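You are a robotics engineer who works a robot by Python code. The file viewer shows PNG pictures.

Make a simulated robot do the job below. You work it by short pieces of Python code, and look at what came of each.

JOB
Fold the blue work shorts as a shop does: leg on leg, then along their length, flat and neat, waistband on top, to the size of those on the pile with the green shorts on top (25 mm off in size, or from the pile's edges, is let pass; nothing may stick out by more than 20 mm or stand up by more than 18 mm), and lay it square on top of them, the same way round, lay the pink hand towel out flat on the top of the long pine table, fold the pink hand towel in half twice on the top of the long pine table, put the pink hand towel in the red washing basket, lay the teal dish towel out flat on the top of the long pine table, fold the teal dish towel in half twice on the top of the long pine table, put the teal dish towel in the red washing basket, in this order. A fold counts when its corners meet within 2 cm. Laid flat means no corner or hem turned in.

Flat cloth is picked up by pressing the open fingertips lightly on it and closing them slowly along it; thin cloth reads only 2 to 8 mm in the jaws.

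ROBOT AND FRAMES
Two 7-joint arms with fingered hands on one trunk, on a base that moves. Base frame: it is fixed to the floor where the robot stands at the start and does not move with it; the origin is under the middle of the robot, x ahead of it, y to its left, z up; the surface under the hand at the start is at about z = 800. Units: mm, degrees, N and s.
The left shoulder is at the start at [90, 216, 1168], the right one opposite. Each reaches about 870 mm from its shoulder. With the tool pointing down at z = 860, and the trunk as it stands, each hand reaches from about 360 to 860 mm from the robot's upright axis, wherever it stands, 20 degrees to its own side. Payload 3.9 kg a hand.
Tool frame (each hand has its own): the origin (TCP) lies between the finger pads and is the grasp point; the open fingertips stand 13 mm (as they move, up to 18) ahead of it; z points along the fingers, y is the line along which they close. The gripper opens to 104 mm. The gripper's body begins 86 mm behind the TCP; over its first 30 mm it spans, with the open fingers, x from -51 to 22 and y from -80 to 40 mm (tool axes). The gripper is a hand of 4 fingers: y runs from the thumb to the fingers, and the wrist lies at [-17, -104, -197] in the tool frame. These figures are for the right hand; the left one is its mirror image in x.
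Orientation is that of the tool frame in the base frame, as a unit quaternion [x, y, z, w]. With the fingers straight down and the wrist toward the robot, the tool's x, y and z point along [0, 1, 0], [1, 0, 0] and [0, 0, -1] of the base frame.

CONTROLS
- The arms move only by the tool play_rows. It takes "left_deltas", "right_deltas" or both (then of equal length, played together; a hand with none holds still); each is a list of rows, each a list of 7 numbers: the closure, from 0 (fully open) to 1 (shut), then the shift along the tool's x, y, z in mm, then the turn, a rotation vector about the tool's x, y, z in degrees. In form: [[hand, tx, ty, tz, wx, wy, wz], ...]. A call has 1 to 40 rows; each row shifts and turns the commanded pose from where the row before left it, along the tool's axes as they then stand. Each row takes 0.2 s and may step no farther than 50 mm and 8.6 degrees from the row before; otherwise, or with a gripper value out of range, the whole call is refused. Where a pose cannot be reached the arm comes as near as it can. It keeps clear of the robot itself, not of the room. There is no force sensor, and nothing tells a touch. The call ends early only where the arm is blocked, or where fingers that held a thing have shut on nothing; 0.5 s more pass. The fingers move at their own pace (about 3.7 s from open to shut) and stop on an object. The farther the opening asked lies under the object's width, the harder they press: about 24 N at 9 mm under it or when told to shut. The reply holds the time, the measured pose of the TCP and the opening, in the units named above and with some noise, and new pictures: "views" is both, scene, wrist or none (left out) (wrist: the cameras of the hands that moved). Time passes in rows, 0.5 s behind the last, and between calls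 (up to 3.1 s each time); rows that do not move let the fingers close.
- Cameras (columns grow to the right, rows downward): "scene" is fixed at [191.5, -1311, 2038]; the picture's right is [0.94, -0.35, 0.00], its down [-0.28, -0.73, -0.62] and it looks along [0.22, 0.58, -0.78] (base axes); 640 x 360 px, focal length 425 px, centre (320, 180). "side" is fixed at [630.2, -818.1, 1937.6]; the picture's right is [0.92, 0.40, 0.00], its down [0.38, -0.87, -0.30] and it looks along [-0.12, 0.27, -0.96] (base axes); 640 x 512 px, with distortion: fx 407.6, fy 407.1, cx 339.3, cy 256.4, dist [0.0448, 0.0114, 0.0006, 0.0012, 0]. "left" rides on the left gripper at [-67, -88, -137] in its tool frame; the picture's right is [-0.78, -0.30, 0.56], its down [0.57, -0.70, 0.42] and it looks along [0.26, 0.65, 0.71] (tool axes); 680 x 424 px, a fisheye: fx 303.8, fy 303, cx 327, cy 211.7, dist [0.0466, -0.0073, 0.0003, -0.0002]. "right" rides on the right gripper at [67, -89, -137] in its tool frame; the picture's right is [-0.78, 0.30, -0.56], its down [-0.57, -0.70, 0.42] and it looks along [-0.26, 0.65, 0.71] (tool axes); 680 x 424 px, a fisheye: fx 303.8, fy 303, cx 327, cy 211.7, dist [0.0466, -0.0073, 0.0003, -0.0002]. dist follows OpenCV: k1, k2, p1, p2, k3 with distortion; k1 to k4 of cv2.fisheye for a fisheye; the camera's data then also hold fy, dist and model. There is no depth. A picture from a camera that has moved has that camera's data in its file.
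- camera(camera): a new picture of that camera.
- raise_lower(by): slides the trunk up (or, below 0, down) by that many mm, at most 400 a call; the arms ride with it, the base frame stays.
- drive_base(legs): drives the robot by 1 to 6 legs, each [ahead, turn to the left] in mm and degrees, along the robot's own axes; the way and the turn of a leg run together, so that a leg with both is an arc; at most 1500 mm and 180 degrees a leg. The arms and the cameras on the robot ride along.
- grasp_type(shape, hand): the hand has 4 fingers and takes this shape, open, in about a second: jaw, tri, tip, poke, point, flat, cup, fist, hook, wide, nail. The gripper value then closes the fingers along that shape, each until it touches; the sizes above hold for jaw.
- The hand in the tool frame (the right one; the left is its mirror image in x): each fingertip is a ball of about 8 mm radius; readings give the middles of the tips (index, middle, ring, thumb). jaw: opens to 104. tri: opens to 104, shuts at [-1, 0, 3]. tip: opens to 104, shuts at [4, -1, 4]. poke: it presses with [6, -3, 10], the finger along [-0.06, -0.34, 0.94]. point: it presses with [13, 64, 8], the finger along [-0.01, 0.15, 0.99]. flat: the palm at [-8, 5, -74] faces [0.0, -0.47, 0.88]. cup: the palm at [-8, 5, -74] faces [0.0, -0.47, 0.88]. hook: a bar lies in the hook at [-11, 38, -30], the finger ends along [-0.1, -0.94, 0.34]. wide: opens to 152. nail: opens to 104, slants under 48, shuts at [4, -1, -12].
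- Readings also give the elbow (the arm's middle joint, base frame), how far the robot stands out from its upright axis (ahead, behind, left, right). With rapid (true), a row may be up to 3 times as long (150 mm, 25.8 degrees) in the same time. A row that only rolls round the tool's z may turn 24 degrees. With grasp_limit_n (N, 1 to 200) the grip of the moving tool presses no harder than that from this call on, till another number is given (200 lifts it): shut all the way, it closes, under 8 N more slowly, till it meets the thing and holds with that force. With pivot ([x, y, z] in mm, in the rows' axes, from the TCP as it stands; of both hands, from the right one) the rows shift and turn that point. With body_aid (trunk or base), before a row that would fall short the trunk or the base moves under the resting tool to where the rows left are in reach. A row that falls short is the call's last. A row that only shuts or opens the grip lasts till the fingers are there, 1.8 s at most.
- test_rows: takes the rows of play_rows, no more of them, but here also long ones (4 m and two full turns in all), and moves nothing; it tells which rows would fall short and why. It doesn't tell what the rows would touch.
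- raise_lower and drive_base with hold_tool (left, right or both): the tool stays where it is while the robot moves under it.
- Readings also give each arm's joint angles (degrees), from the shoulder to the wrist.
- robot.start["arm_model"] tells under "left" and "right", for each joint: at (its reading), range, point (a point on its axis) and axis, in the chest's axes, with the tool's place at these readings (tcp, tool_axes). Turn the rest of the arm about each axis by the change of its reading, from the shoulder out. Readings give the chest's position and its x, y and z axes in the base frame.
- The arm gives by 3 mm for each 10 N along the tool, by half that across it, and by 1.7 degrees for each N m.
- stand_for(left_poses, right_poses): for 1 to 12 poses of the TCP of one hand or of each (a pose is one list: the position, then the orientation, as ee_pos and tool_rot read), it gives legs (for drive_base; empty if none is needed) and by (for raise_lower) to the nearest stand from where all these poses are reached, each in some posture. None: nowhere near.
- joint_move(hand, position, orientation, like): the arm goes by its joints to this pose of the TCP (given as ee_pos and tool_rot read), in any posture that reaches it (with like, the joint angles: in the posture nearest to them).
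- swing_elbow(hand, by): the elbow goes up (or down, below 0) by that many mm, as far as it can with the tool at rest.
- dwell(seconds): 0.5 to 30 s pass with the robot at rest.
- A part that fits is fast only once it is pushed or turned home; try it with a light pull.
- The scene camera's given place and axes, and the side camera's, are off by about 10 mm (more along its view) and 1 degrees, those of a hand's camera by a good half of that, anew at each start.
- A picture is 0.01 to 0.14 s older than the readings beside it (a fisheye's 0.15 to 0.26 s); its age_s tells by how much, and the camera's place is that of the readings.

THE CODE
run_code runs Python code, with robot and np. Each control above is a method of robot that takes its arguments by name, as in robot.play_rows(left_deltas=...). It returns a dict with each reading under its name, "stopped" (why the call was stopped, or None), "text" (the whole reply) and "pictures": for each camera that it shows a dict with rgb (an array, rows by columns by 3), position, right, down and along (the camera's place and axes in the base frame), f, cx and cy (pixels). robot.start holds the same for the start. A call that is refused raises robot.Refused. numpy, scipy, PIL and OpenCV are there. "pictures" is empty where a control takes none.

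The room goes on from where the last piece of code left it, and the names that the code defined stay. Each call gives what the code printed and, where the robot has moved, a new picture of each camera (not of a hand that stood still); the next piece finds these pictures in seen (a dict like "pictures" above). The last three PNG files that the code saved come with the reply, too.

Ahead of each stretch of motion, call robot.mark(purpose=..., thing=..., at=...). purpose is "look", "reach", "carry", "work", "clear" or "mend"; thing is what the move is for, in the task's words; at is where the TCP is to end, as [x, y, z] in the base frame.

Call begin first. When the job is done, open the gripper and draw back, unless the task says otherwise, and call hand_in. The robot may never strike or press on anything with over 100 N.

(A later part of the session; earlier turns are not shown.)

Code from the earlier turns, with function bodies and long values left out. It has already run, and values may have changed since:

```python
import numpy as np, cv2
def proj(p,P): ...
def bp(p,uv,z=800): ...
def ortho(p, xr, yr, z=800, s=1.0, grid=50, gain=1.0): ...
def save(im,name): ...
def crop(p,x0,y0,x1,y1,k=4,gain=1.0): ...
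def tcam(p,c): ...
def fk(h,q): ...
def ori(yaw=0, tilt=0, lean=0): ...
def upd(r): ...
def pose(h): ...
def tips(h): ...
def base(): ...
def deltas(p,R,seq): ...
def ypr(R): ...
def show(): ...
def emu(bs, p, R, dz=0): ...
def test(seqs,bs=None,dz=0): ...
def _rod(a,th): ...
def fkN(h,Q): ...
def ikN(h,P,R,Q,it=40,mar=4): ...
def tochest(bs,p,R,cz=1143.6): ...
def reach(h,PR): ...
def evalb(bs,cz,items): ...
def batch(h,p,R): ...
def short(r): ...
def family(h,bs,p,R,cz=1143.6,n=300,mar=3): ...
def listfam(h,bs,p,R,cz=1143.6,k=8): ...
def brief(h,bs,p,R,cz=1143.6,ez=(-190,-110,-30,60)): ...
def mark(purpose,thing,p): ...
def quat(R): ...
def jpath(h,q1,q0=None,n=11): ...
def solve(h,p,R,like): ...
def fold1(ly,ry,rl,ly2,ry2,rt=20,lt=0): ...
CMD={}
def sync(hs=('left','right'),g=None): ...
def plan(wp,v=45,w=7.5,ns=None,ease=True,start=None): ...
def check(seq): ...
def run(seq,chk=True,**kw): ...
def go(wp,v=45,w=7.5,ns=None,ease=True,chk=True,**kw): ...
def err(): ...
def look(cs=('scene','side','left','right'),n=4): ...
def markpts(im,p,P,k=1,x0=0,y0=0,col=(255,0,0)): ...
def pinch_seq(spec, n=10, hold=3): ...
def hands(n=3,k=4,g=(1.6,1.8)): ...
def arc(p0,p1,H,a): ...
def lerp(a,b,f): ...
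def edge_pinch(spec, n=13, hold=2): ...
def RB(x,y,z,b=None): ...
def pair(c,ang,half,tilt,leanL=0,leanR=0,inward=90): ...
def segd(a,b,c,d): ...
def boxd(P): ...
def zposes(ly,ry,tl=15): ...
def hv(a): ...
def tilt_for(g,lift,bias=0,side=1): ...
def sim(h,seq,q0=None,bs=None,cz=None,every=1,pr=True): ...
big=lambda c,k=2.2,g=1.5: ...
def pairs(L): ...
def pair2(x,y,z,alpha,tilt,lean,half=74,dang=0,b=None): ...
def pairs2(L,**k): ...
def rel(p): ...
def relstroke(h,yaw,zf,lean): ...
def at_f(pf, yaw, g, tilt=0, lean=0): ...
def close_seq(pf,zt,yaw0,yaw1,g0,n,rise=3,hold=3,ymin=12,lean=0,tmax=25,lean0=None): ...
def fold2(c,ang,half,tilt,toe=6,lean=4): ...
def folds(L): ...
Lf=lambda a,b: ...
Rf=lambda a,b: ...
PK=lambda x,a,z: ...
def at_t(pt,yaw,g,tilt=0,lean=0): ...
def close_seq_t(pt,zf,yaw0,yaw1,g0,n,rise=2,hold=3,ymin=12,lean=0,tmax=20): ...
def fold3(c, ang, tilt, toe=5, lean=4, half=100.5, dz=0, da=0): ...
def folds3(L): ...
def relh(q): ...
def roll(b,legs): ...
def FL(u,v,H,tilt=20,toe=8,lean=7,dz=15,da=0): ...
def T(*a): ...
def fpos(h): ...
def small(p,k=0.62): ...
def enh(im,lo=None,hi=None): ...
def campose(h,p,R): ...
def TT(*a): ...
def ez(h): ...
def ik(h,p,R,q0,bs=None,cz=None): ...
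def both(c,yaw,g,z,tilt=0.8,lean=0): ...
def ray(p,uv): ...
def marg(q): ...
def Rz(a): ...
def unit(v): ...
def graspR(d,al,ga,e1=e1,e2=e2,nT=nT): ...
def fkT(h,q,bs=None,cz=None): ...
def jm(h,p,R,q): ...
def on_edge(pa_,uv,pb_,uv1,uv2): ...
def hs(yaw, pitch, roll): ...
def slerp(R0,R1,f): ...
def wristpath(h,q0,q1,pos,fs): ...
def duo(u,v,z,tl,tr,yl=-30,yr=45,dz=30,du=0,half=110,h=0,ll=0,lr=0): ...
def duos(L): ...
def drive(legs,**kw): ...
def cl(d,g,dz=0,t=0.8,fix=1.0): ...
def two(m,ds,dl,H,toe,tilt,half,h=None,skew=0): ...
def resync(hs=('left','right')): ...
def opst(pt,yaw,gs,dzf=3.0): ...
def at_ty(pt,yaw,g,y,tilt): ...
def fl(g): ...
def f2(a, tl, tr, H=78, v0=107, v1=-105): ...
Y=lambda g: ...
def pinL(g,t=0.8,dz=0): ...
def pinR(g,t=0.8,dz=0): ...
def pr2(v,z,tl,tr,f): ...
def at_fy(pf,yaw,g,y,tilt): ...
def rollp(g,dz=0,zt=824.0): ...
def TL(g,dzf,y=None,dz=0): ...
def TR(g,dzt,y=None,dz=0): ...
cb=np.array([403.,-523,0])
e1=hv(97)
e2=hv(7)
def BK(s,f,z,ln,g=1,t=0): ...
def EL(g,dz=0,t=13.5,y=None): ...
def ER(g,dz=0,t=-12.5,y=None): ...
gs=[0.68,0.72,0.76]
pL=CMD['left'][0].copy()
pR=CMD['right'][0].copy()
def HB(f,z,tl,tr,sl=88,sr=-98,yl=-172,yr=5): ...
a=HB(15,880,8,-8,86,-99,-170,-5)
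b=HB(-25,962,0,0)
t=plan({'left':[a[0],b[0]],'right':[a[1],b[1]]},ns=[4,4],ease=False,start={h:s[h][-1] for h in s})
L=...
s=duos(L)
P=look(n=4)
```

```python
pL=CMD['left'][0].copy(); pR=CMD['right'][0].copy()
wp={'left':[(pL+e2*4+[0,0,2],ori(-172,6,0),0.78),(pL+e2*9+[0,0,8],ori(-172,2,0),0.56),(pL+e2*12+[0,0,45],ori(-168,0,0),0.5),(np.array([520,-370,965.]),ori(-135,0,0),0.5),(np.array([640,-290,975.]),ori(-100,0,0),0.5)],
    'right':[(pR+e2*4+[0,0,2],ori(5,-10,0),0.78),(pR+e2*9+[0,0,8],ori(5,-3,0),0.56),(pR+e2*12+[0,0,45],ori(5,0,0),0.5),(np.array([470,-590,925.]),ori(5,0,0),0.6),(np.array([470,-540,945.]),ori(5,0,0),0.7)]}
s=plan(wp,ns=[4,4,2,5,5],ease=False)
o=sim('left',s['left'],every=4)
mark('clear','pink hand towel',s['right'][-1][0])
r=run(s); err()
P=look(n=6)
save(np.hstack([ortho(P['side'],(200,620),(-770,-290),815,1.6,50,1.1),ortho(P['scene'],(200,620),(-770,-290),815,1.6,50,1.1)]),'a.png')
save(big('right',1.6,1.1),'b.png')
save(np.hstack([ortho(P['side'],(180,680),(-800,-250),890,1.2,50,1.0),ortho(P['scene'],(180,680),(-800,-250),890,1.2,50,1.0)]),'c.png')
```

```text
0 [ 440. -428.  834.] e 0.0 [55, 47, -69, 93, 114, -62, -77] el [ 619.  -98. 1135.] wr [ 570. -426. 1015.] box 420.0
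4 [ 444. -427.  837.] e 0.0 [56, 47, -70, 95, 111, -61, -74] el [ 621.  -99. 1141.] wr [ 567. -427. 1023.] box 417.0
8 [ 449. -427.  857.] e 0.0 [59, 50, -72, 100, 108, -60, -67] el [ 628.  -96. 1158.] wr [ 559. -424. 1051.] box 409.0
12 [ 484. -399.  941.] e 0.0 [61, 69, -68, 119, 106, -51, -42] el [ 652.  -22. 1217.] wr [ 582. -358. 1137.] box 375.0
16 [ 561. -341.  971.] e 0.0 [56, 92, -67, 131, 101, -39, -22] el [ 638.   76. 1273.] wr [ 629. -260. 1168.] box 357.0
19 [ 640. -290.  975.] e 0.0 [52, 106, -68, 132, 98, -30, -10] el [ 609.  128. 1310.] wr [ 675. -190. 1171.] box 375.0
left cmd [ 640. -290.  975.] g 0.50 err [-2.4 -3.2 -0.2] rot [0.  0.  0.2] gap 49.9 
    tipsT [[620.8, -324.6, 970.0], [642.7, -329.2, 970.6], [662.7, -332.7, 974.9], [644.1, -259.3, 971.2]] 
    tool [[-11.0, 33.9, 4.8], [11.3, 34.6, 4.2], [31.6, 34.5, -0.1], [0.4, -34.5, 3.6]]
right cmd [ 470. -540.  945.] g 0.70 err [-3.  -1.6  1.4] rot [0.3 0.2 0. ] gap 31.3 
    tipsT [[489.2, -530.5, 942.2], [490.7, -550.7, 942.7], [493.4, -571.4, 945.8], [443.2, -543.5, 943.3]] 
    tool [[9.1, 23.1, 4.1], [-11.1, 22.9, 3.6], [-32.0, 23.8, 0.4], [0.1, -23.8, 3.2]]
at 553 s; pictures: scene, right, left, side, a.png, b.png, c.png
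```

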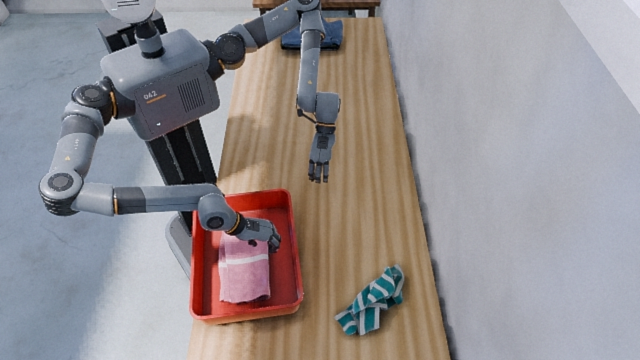

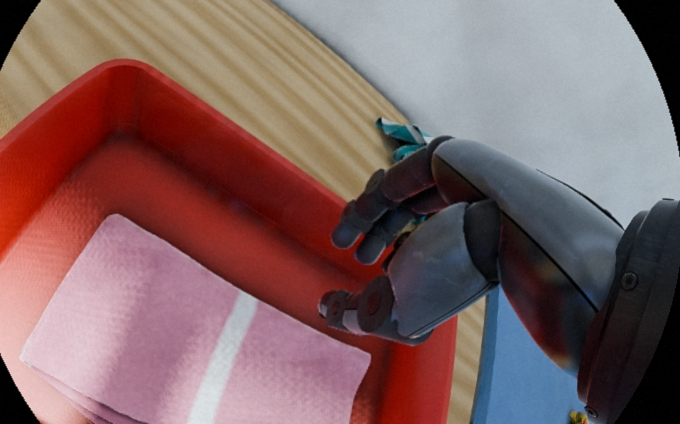

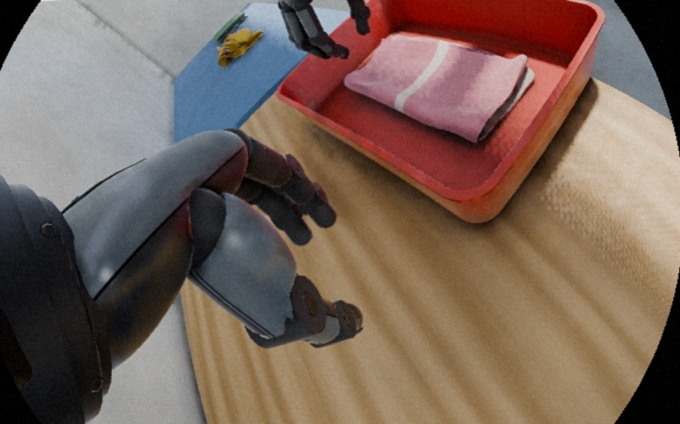

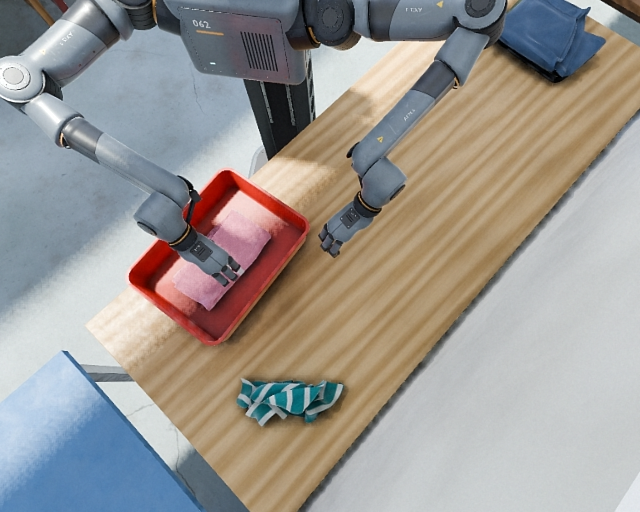

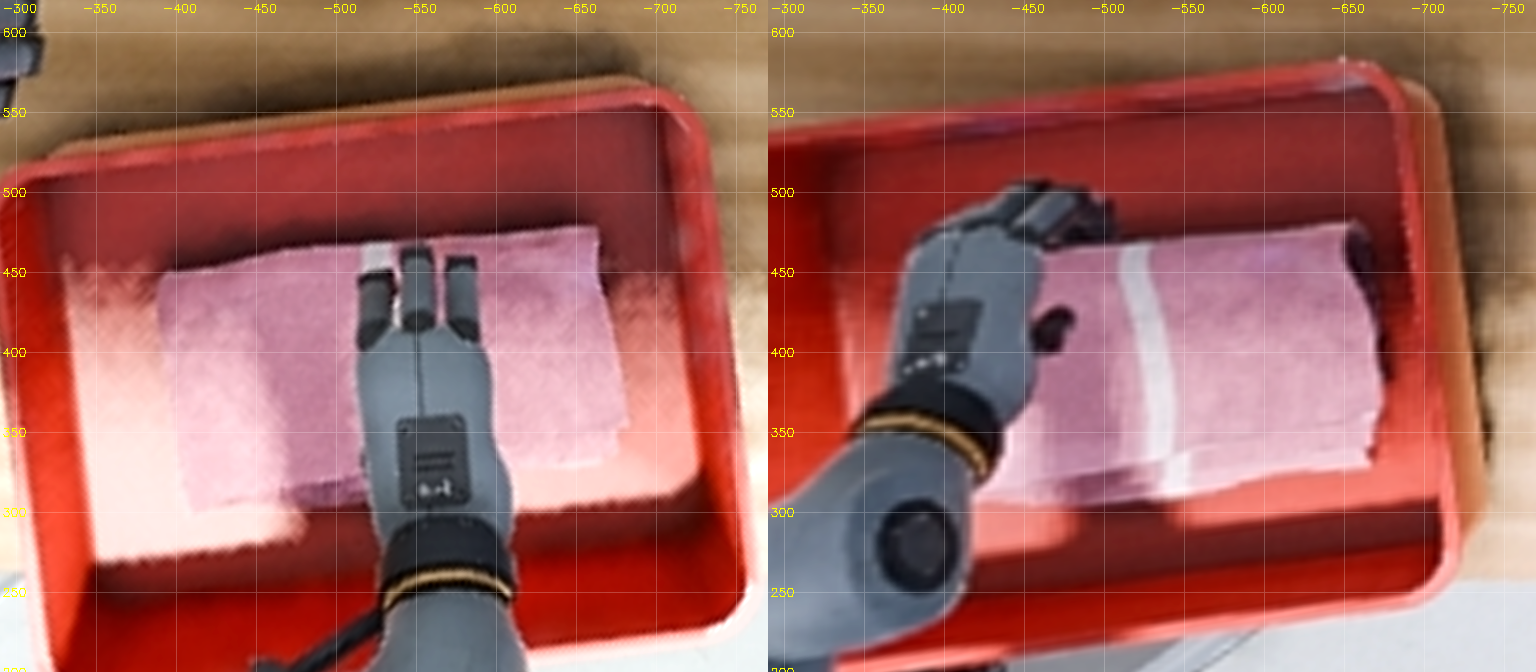

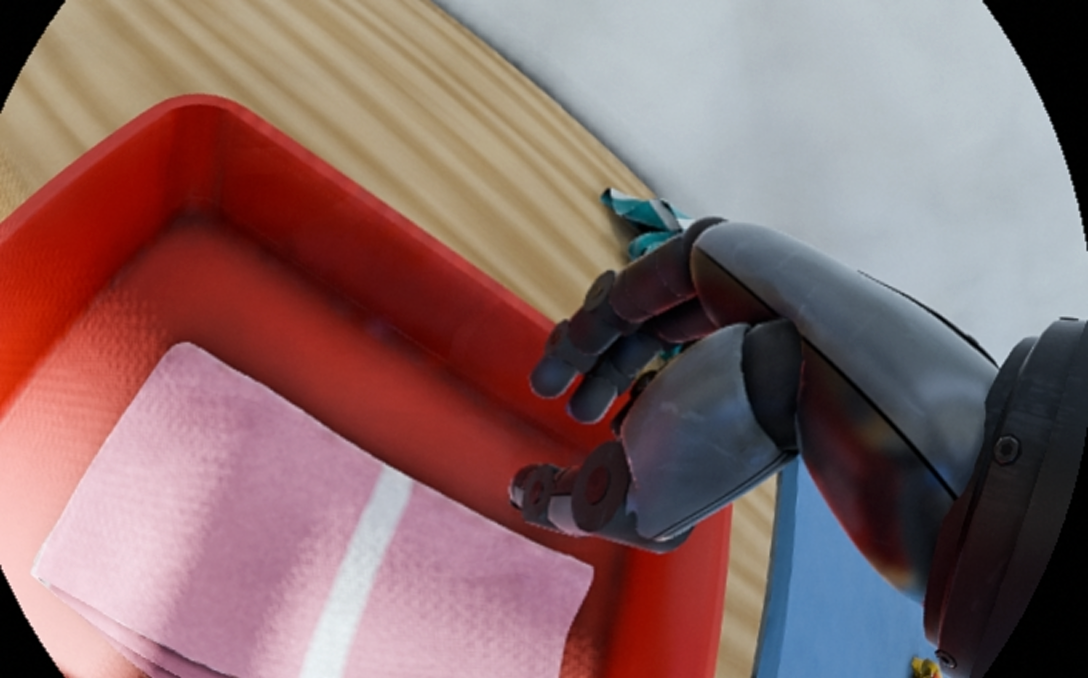

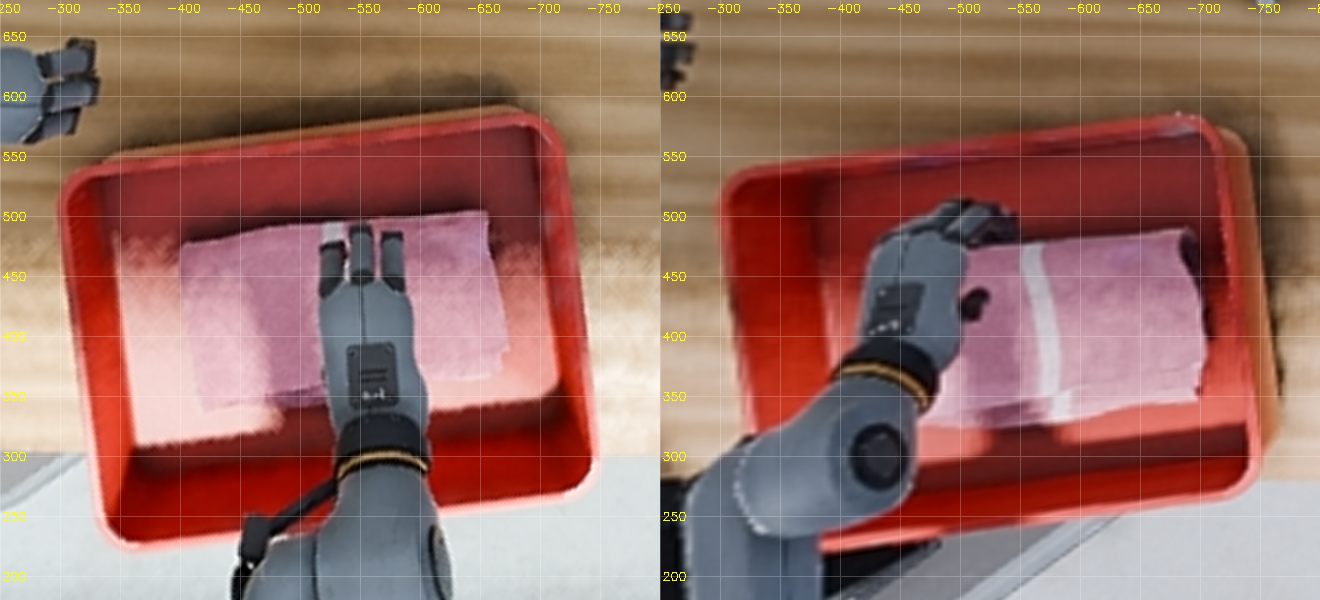

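```python
P=look(n=12)
save(np.hstack([crop(P['side'],160,255,220,315,11,0.95),crop(P['scene'],212,262,278,315,11,0.95)[:660] if False else cv2.resize(crop(P['scene'],212,252,278,318,10,0.95),(660,660))]),'a.png')
save(crop(P['left'],335,20,545,150,5.5,1.2),'b.png')
```

```text
at 553 s; pictures: a.png, b.png
```

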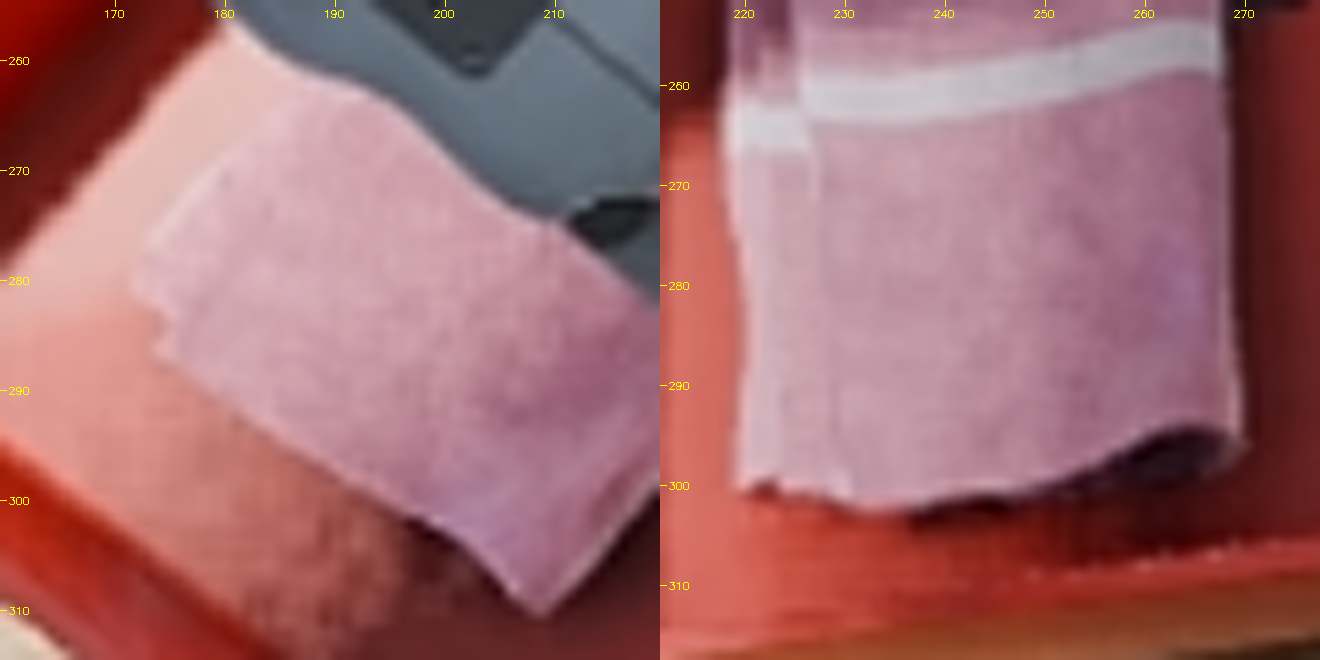

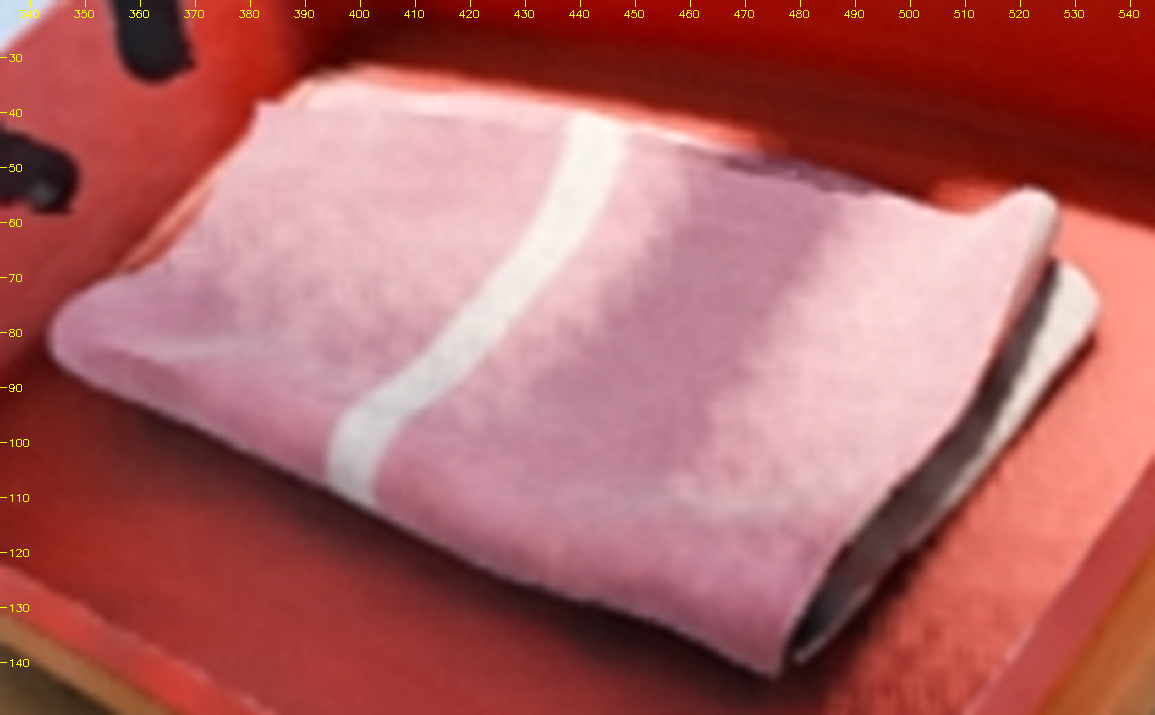

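```python
pfc=np.array([391+3.5,-655,826.7])
def TC(g,dz=0,t=1.2,y=None): return at_fy(pfc+[0,0,dz],5,g,Y(g) if y is None else y,t)
wp={'right':[(np.array([410,-615,915.]),ori(5,0,0),0.68),TC(0.68,48),TC(0.68,34)]}
s=plan(wp,ns=[3,3,1],ease=False)
mark('mend','pink hand towel',TC(0.7)[0])
r=run(s); err()
P=look(n=6)
save(ortho(P['right'],(290,470),(-720,-540),820,5,50,1.0),'a.png')
save(crop(P['right'],150,200,450,424,4,0.95),'b.png')
```

```text
left cmd [ 640. -290.  975.] g 0.50 err [-2.4 -2.9  0.1] rot [0.  0.1 0.2] gap 49.9 
    tipsT [[620.8, -324.3, 970.3], [642.7, -328.9, 970.9], [662.7, -332.4, 975.2], [644.1, -259.0, 971.5]] 
    tool [[-11.0, 33.9, 4.8], [11.3, 34.6, 4.2], [31.6, 34.5, -0.1], [0.4, -34.5, 3.6]]
right cmd [ 369.2 -657.2  864. ] g 0.68 err [-3.2 -1.8  2.2] rot [0.3 0.2 0. ] gap 33.6 
    tipsT [[389.1, -648.4, 863.0], [391.2, -667.5, 862.7], [394.0, -688.6, 866.4], [340.6, -661.6, 862.1]] 
    tool [[8.6, 23.9, 3.6], [-10.6, 24.3, 3.8], [-31.9, 25.4, 0.1], [-0.4, -25.6, 3.7]]
at 555 s; pictures: scene, right, side, a.png, b.png
```

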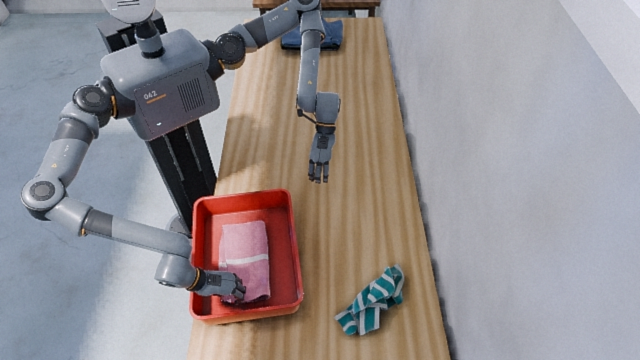

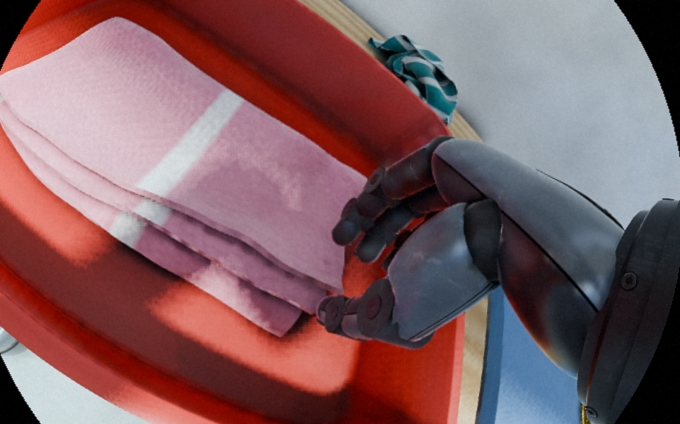

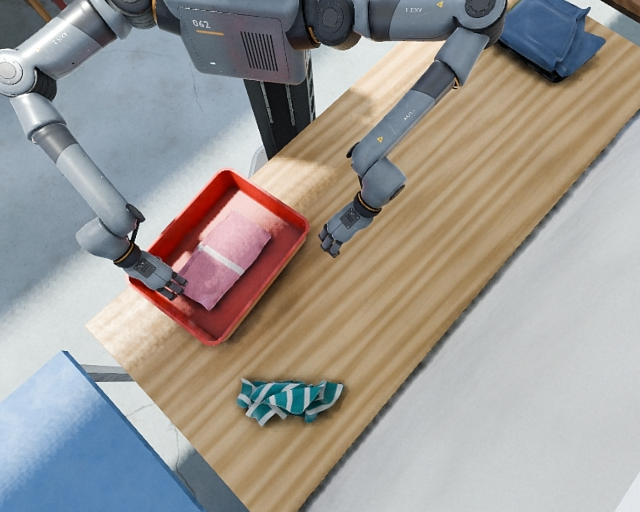

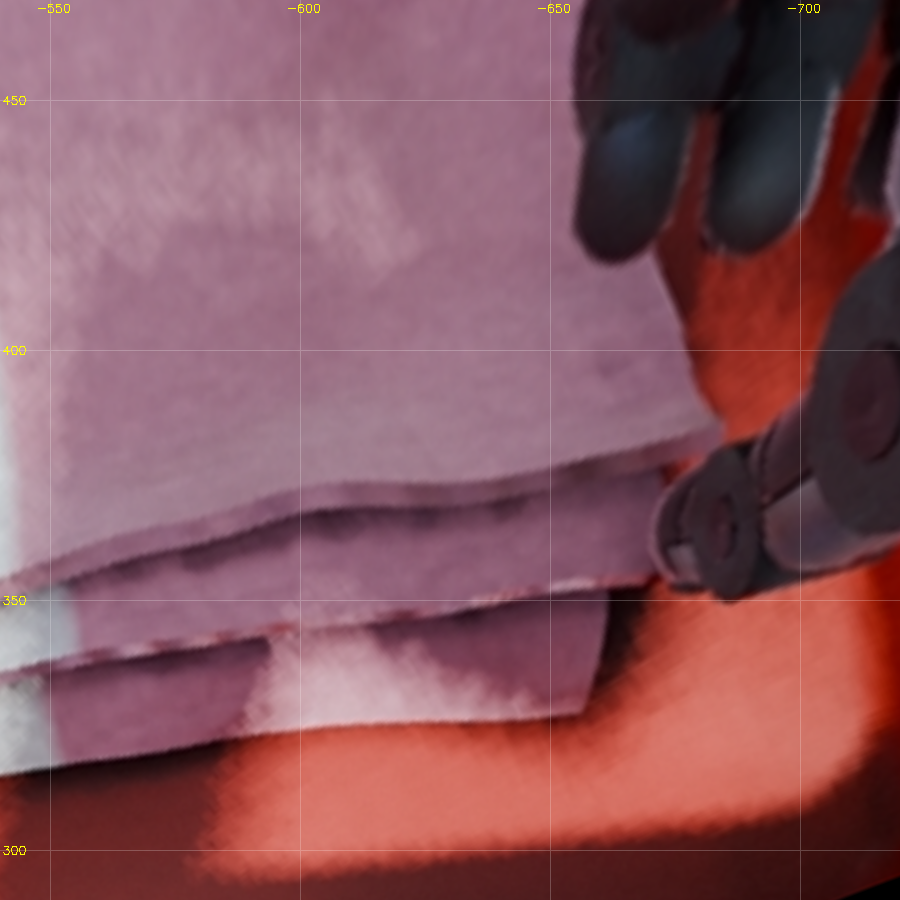

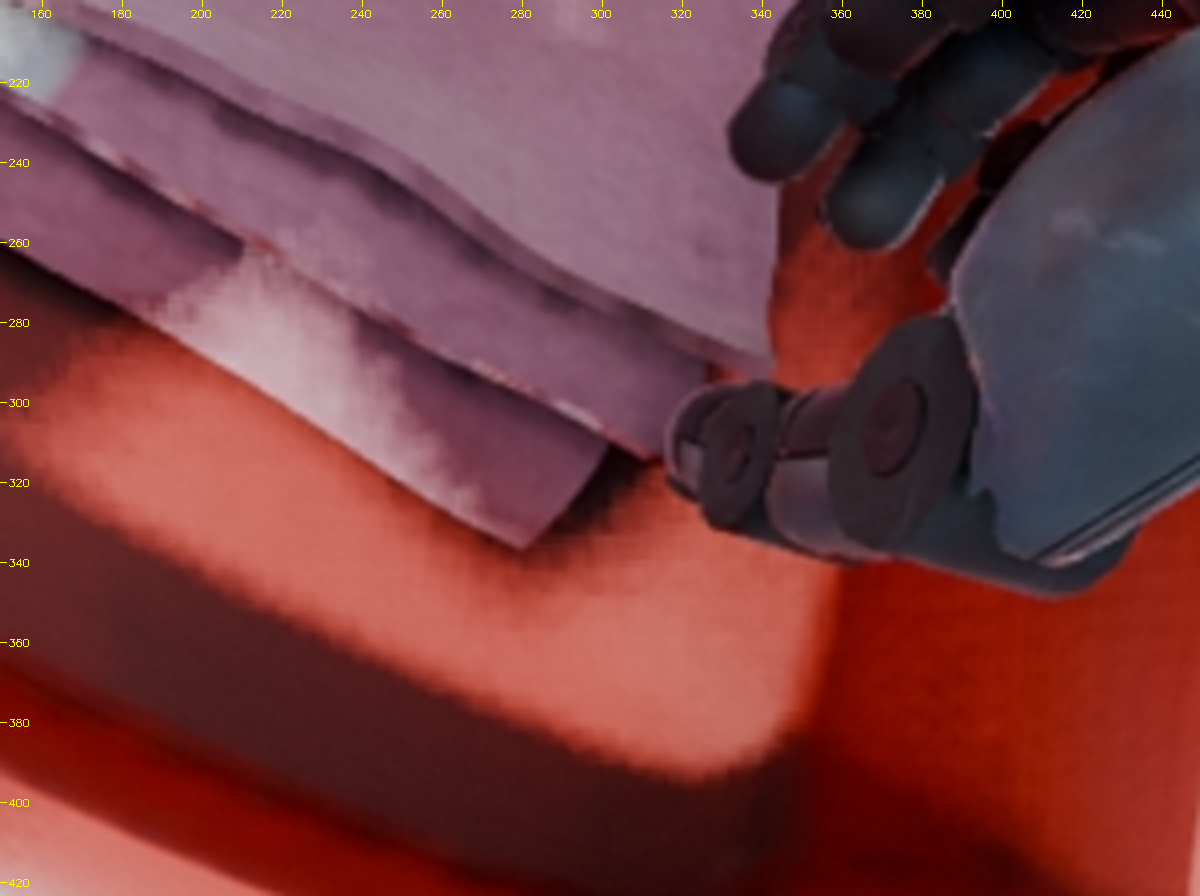

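```python
pfc=np.array([408+3.2,-648,826.9])
s=plan({'right':[TC(0.68,12),TC(0.68,0,1.6)]},ns=[2,2],ease=False)['right']
s+=[TC(g,0,t) for g,t in ((0.71,1.6),(0.74,1.8),(0.77,2),(0.8,2.4))]
r=run({'right':s},grasp_limit_n=12); err()
P=look(n=4)
save(crop(P['right'],150,170,450,424,4,0.95),'b.png')
```

```text
left cmd [ 640. -290.  975.] g 0.50 err [-2.5 -2.9  0.1] rot [0.  0.1 0.2] gap 49.9 
    tipsT [[620.7, -324.3, 970.3], [642.6, -328.9, 970.9], [662.6, -332.4, 975.2], [644.0, -259.0, 971.5]] 
    tool [[-11.0, 33.9, 4.8], [11.3, 34.6, 4.2], [31.6, 34.5, -0.1], [0.4, -34.5, 3.6]]
right cmd [ 391.9 -649.7  829.9] g 0.80 err [-3.  -1.2  3.1] rot [0.1 0.2 0. ] gap 15.9 
    tipsT [[401.8, -642.4, 830.9], [405.8, -661.3, 830.5], [405.3, -680.5, 833.2], [378.1, -651.0, 832.1]] 
    tool [[7.4, 13.5, 2.7], [-11.8, 15.8, 3.1], [-30.9, 13.8, 0.2], [0.9, -10.8, 0.5]]
at 557 s; pictures: scene, right, side, b.png
```

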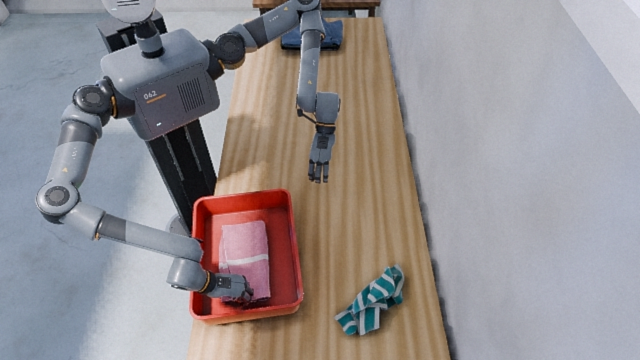

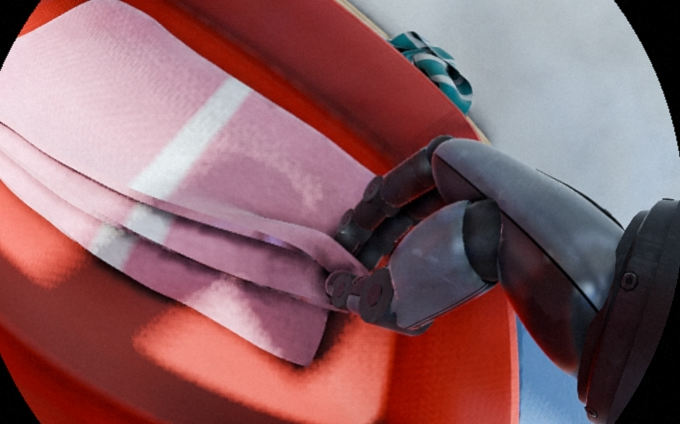

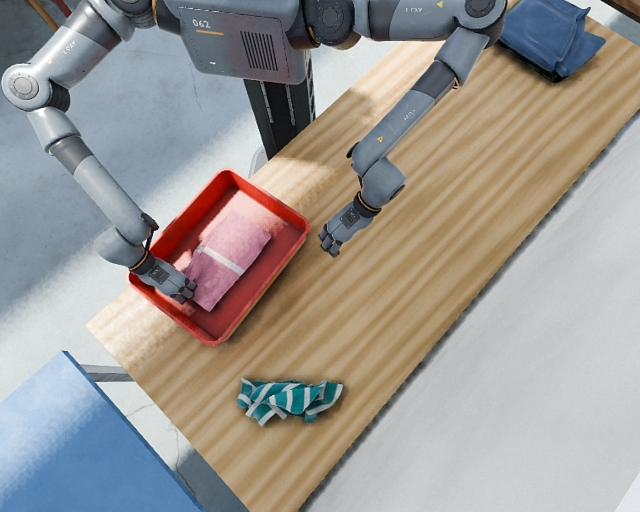

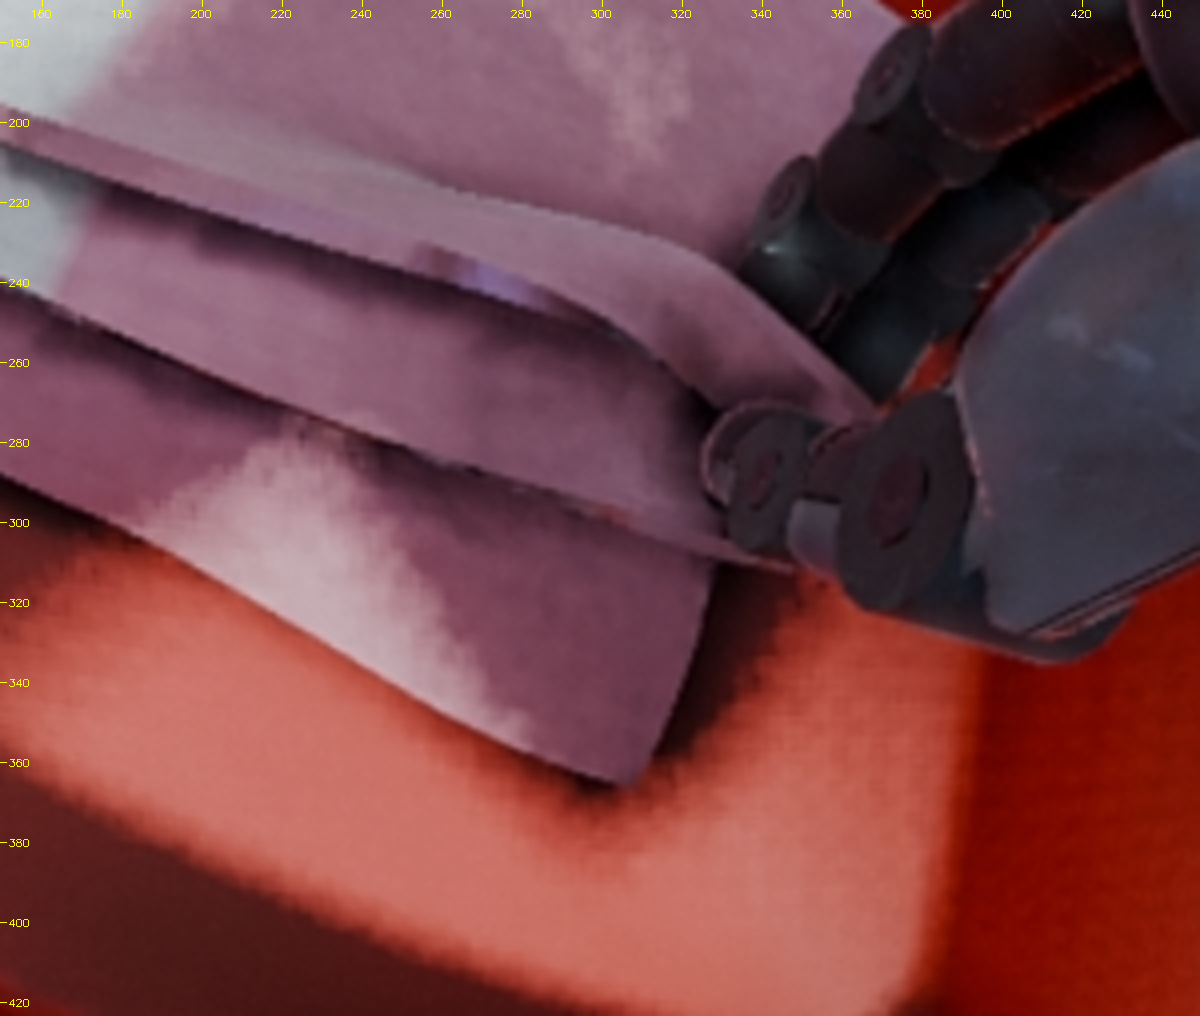

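```python
import inspect
P=look(['side','right','left','scene'],1) if True else None
show()
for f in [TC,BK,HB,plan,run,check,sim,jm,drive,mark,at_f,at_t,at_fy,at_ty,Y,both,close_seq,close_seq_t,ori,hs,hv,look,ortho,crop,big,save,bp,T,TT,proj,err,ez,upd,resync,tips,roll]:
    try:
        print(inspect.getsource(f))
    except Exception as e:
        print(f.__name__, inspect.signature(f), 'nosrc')
```

```text
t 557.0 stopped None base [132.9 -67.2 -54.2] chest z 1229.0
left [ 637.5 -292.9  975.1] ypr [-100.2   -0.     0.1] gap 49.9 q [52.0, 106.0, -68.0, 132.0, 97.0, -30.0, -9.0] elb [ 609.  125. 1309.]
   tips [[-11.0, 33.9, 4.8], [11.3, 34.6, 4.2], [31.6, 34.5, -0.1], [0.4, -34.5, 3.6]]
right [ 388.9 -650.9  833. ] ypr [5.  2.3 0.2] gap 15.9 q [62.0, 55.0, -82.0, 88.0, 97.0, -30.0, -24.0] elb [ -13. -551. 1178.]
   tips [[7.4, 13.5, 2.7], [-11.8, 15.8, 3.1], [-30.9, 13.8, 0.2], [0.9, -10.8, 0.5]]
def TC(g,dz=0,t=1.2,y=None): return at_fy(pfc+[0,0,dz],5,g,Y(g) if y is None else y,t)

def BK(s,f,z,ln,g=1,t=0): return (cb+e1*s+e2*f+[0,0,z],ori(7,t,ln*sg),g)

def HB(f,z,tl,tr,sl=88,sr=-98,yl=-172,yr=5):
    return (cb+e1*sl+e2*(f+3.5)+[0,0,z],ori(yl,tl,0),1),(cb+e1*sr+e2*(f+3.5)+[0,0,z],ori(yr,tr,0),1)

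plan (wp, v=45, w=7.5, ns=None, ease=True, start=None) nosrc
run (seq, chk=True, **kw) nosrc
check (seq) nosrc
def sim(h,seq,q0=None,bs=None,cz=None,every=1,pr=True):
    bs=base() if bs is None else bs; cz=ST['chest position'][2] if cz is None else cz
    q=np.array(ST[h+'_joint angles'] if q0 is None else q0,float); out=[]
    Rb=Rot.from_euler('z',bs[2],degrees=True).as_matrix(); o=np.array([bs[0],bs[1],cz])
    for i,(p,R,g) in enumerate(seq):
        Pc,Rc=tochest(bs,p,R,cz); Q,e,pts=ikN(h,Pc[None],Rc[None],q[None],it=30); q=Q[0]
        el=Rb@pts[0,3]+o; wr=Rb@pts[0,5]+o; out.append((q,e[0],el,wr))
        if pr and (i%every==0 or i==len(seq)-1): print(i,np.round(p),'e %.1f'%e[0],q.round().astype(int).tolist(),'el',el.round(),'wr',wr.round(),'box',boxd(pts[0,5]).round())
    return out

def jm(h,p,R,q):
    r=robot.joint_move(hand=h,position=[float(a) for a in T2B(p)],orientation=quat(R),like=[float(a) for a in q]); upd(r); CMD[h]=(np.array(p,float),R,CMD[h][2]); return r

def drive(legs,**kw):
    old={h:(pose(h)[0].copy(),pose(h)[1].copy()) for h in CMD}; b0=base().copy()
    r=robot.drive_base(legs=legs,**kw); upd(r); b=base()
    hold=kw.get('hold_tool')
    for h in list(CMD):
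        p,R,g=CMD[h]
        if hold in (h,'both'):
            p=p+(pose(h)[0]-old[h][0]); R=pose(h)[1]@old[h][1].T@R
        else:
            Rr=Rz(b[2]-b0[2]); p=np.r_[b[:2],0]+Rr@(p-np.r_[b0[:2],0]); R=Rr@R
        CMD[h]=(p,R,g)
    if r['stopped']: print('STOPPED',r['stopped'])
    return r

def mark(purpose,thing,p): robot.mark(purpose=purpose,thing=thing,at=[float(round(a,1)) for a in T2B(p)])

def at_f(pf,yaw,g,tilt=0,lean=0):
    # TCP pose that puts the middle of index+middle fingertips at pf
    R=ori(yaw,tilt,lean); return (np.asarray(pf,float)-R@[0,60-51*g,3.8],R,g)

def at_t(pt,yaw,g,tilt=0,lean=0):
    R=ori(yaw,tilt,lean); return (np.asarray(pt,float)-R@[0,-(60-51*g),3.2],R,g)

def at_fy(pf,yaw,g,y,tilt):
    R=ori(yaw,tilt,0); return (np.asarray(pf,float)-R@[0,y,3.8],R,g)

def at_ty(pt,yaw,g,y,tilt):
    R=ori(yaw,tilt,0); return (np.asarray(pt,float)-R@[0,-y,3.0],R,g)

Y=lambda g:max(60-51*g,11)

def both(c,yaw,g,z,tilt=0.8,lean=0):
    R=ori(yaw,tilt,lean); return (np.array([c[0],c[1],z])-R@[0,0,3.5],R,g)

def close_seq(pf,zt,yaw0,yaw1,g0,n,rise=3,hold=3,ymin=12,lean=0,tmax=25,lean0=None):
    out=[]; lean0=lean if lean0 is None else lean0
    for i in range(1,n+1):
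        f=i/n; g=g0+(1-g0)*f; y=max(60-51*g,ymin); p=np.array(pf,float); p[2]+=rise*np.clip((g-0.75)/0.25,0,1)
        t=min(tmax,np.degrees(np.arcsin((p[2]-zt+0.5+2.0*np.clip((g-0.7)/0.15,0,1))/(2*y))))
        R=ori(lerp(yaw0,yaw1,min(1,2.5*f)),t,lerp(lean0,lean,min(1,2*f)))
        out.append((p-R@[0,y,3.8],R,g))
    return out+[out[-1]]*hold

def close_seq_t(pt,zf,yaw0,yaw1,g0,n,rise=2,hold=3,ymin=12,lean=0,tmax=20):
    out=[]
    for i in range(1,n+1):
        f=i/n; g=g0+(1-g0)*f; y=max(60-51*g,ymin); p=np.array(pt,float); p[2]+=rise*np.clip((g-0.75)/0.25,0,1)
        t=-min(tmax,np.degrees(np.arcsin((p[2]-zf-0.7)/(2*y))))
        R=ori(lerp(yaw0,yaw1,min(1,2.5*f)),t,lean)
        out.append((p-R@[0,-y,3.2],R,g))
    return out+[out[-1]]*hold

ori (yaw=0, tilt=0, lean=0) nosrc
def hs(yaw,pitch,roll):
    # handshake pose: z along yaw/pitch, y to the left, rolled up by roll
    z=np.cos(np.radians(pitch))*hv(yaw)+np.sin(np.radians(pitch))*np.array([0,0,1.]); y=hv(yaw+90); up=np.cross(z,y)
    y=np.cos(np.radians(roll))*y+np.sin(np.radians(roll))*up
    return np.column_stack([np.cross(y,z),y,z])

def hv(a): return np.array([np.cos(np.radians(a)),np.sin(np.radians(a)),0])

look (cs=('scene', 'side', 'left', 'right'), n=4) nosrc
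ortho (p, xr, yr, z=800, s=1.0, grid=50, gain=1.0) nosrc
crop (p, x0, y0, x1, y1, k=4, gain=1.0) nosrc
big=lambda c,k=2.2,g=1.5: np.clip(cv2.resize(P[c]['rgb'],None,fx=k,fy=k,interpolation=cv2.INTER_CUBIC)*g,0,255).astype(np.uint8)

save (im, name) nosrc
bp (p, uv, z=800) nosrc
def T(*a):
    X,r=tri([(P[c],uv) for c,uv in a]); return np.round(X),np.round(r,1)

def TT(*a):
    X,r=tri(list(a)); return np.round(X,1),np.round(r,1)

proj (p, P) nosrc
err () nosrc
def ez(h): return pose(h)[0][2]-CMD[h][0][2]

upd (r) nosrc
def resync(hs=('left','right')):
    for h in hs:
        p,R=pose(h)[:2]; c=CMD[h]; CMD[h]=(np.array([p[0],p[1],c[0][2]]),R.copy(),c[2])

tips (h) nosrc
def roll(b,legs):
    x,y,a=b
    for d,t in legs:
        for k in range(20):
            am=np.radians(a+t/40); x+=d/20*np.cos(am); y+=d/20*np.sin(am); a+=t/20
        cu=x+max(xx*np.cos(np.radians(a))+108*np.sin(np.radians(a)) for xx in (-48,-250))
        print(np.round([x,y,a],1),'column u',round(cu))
at 557 s; pictures: none, as the robot has not moved
```

```python
P=look(('side','right','left','scene'),4)
save(big('right',2.0,1.3),'r.png')
save(ortho(P['side'],(200,700),(-800,-280),z=820,s=2.0,grid=50,gain=1.3),'o.png')
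save(big('left',2.0,1.3),'l.png')
print(pfc,cb,e1,e2)
print(CMD['right'][0],CMD['right'][2])
```

```text
[ 411.2 -648.   826.9] [ 403. -523.    0.] [-0.1  1.   0. ] [1.  0.1 0. ]
[ 391.9 -649.7  829.9] 0.8
at 557 s; pictures: r.png, o.png, l.png
```

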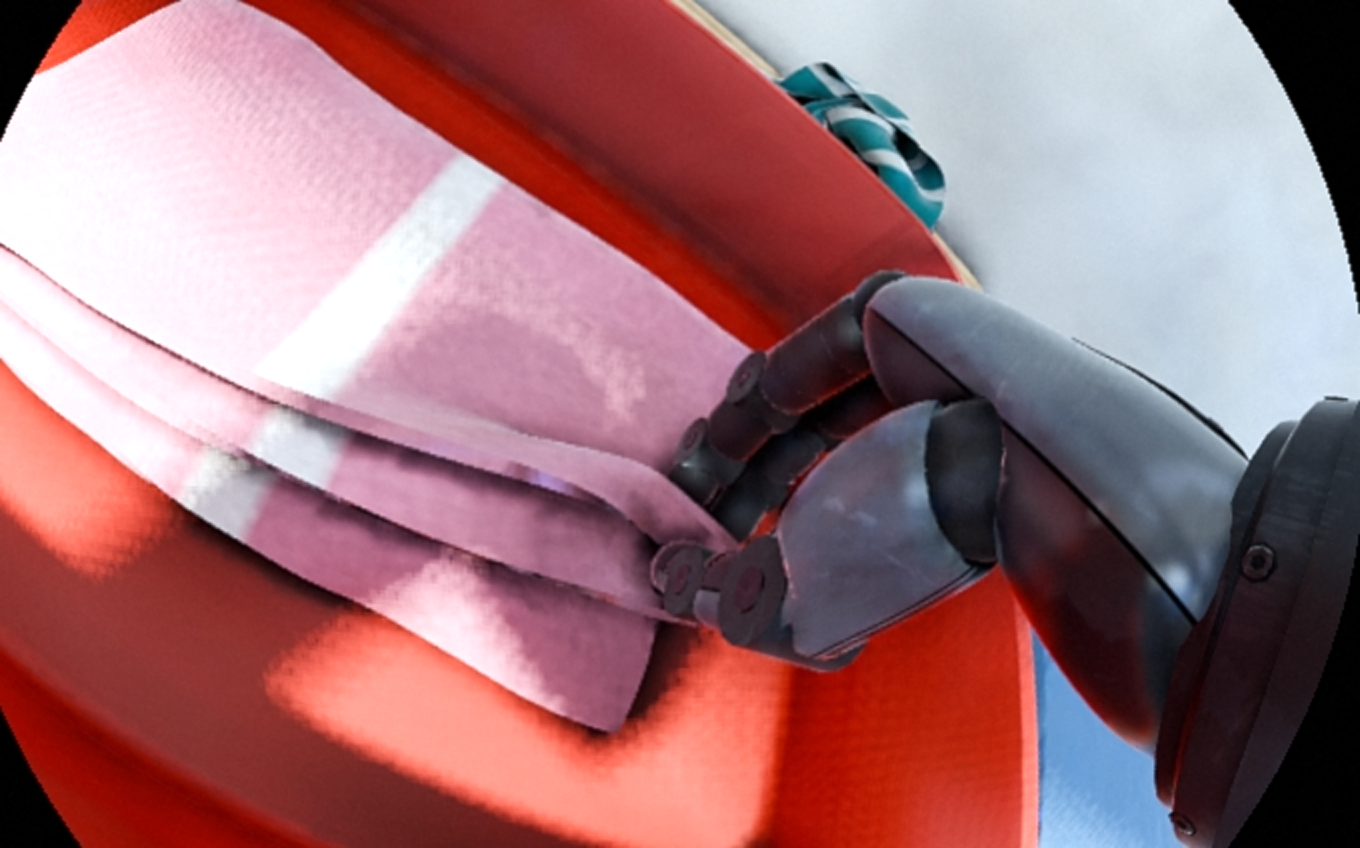

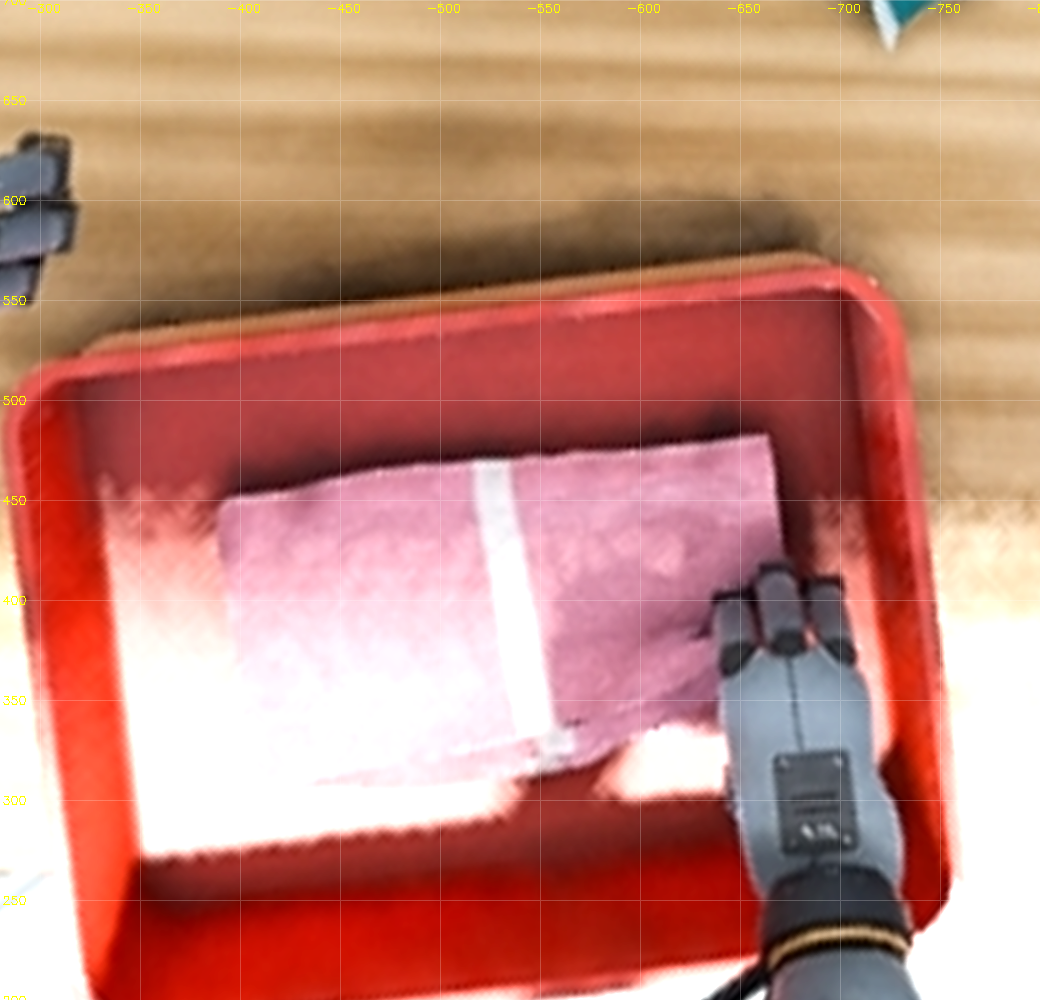

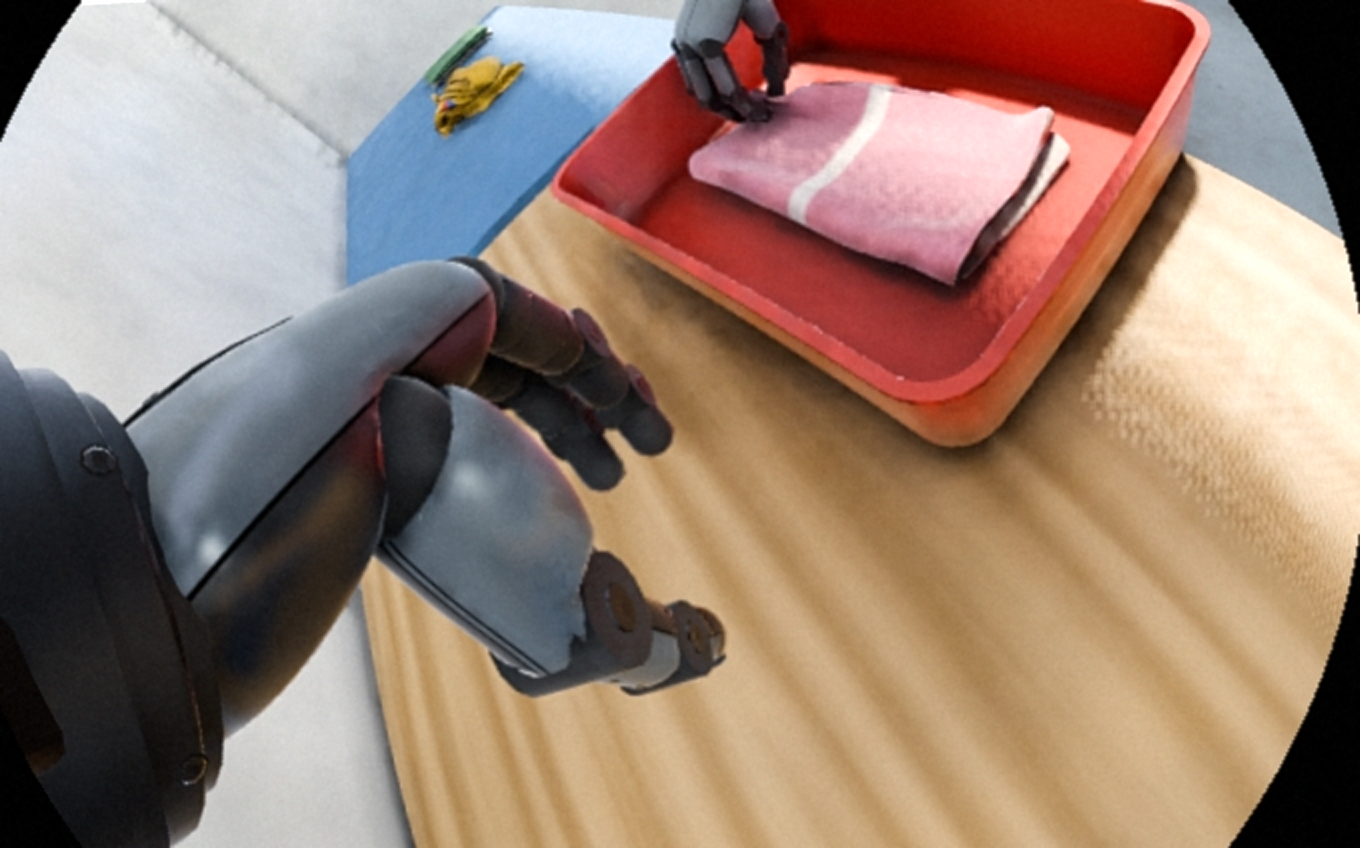

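```python
p0,R0,g0=CMD['right']
mark('mend','pink hand towel',p0+[0,0,8])
seq=plan({'right':[(p0+[0,0,0.5],R0,0.9),(p0+[0,0,1.5],R0,1.0),(p0+[0,0,1.5],R0,1.0),(p0+[-3,1,8],R0,1.0)]},ns=[2,2,2,2],ease=False)
r=run(seq,grasp_limit_n=12); show()
P=look(('side','right','left'),3)
save(big('right',2.0,1.3),'r.png'); save(crop(P['left'],320,0,560,160,5,1.3),'l.png')
```

```text
t 559.3 stopped None base [132.9 -67.2 -54.2] chest z 1229.0
left [ 637.6 -293.   975.1] ypr [-105.2    0.6   -2.2] gap 49.9 q [52.0, 106.0, -68.0, 132.0, 97.0, -30.0, -9.0] elb [ 609.  125. 1309.]
   tips [[-11.0, 33.9, 4.8], [11.3, 34.6, 4.2], [31.6, 34.5, -0.1], [0.4, -34.5, 3.6]]
right [ 385.6 -650.2  839.9] ypr [-0.  -0.1  0.2] gap 6.4 q [62.0, 56.0, -82.0, 89.0, 96.0, -30.0, -23.0] elb [ -18. -551. 1182.]
   tips [[8.3, 12.1, 4.2], [-10.8, 12.1, 4.3], [-29.9, 5.8, -0.5], [0.2, -8.7, 2.7]]
at 559 s; pictures: scene, right, side, r.png, l.png
```

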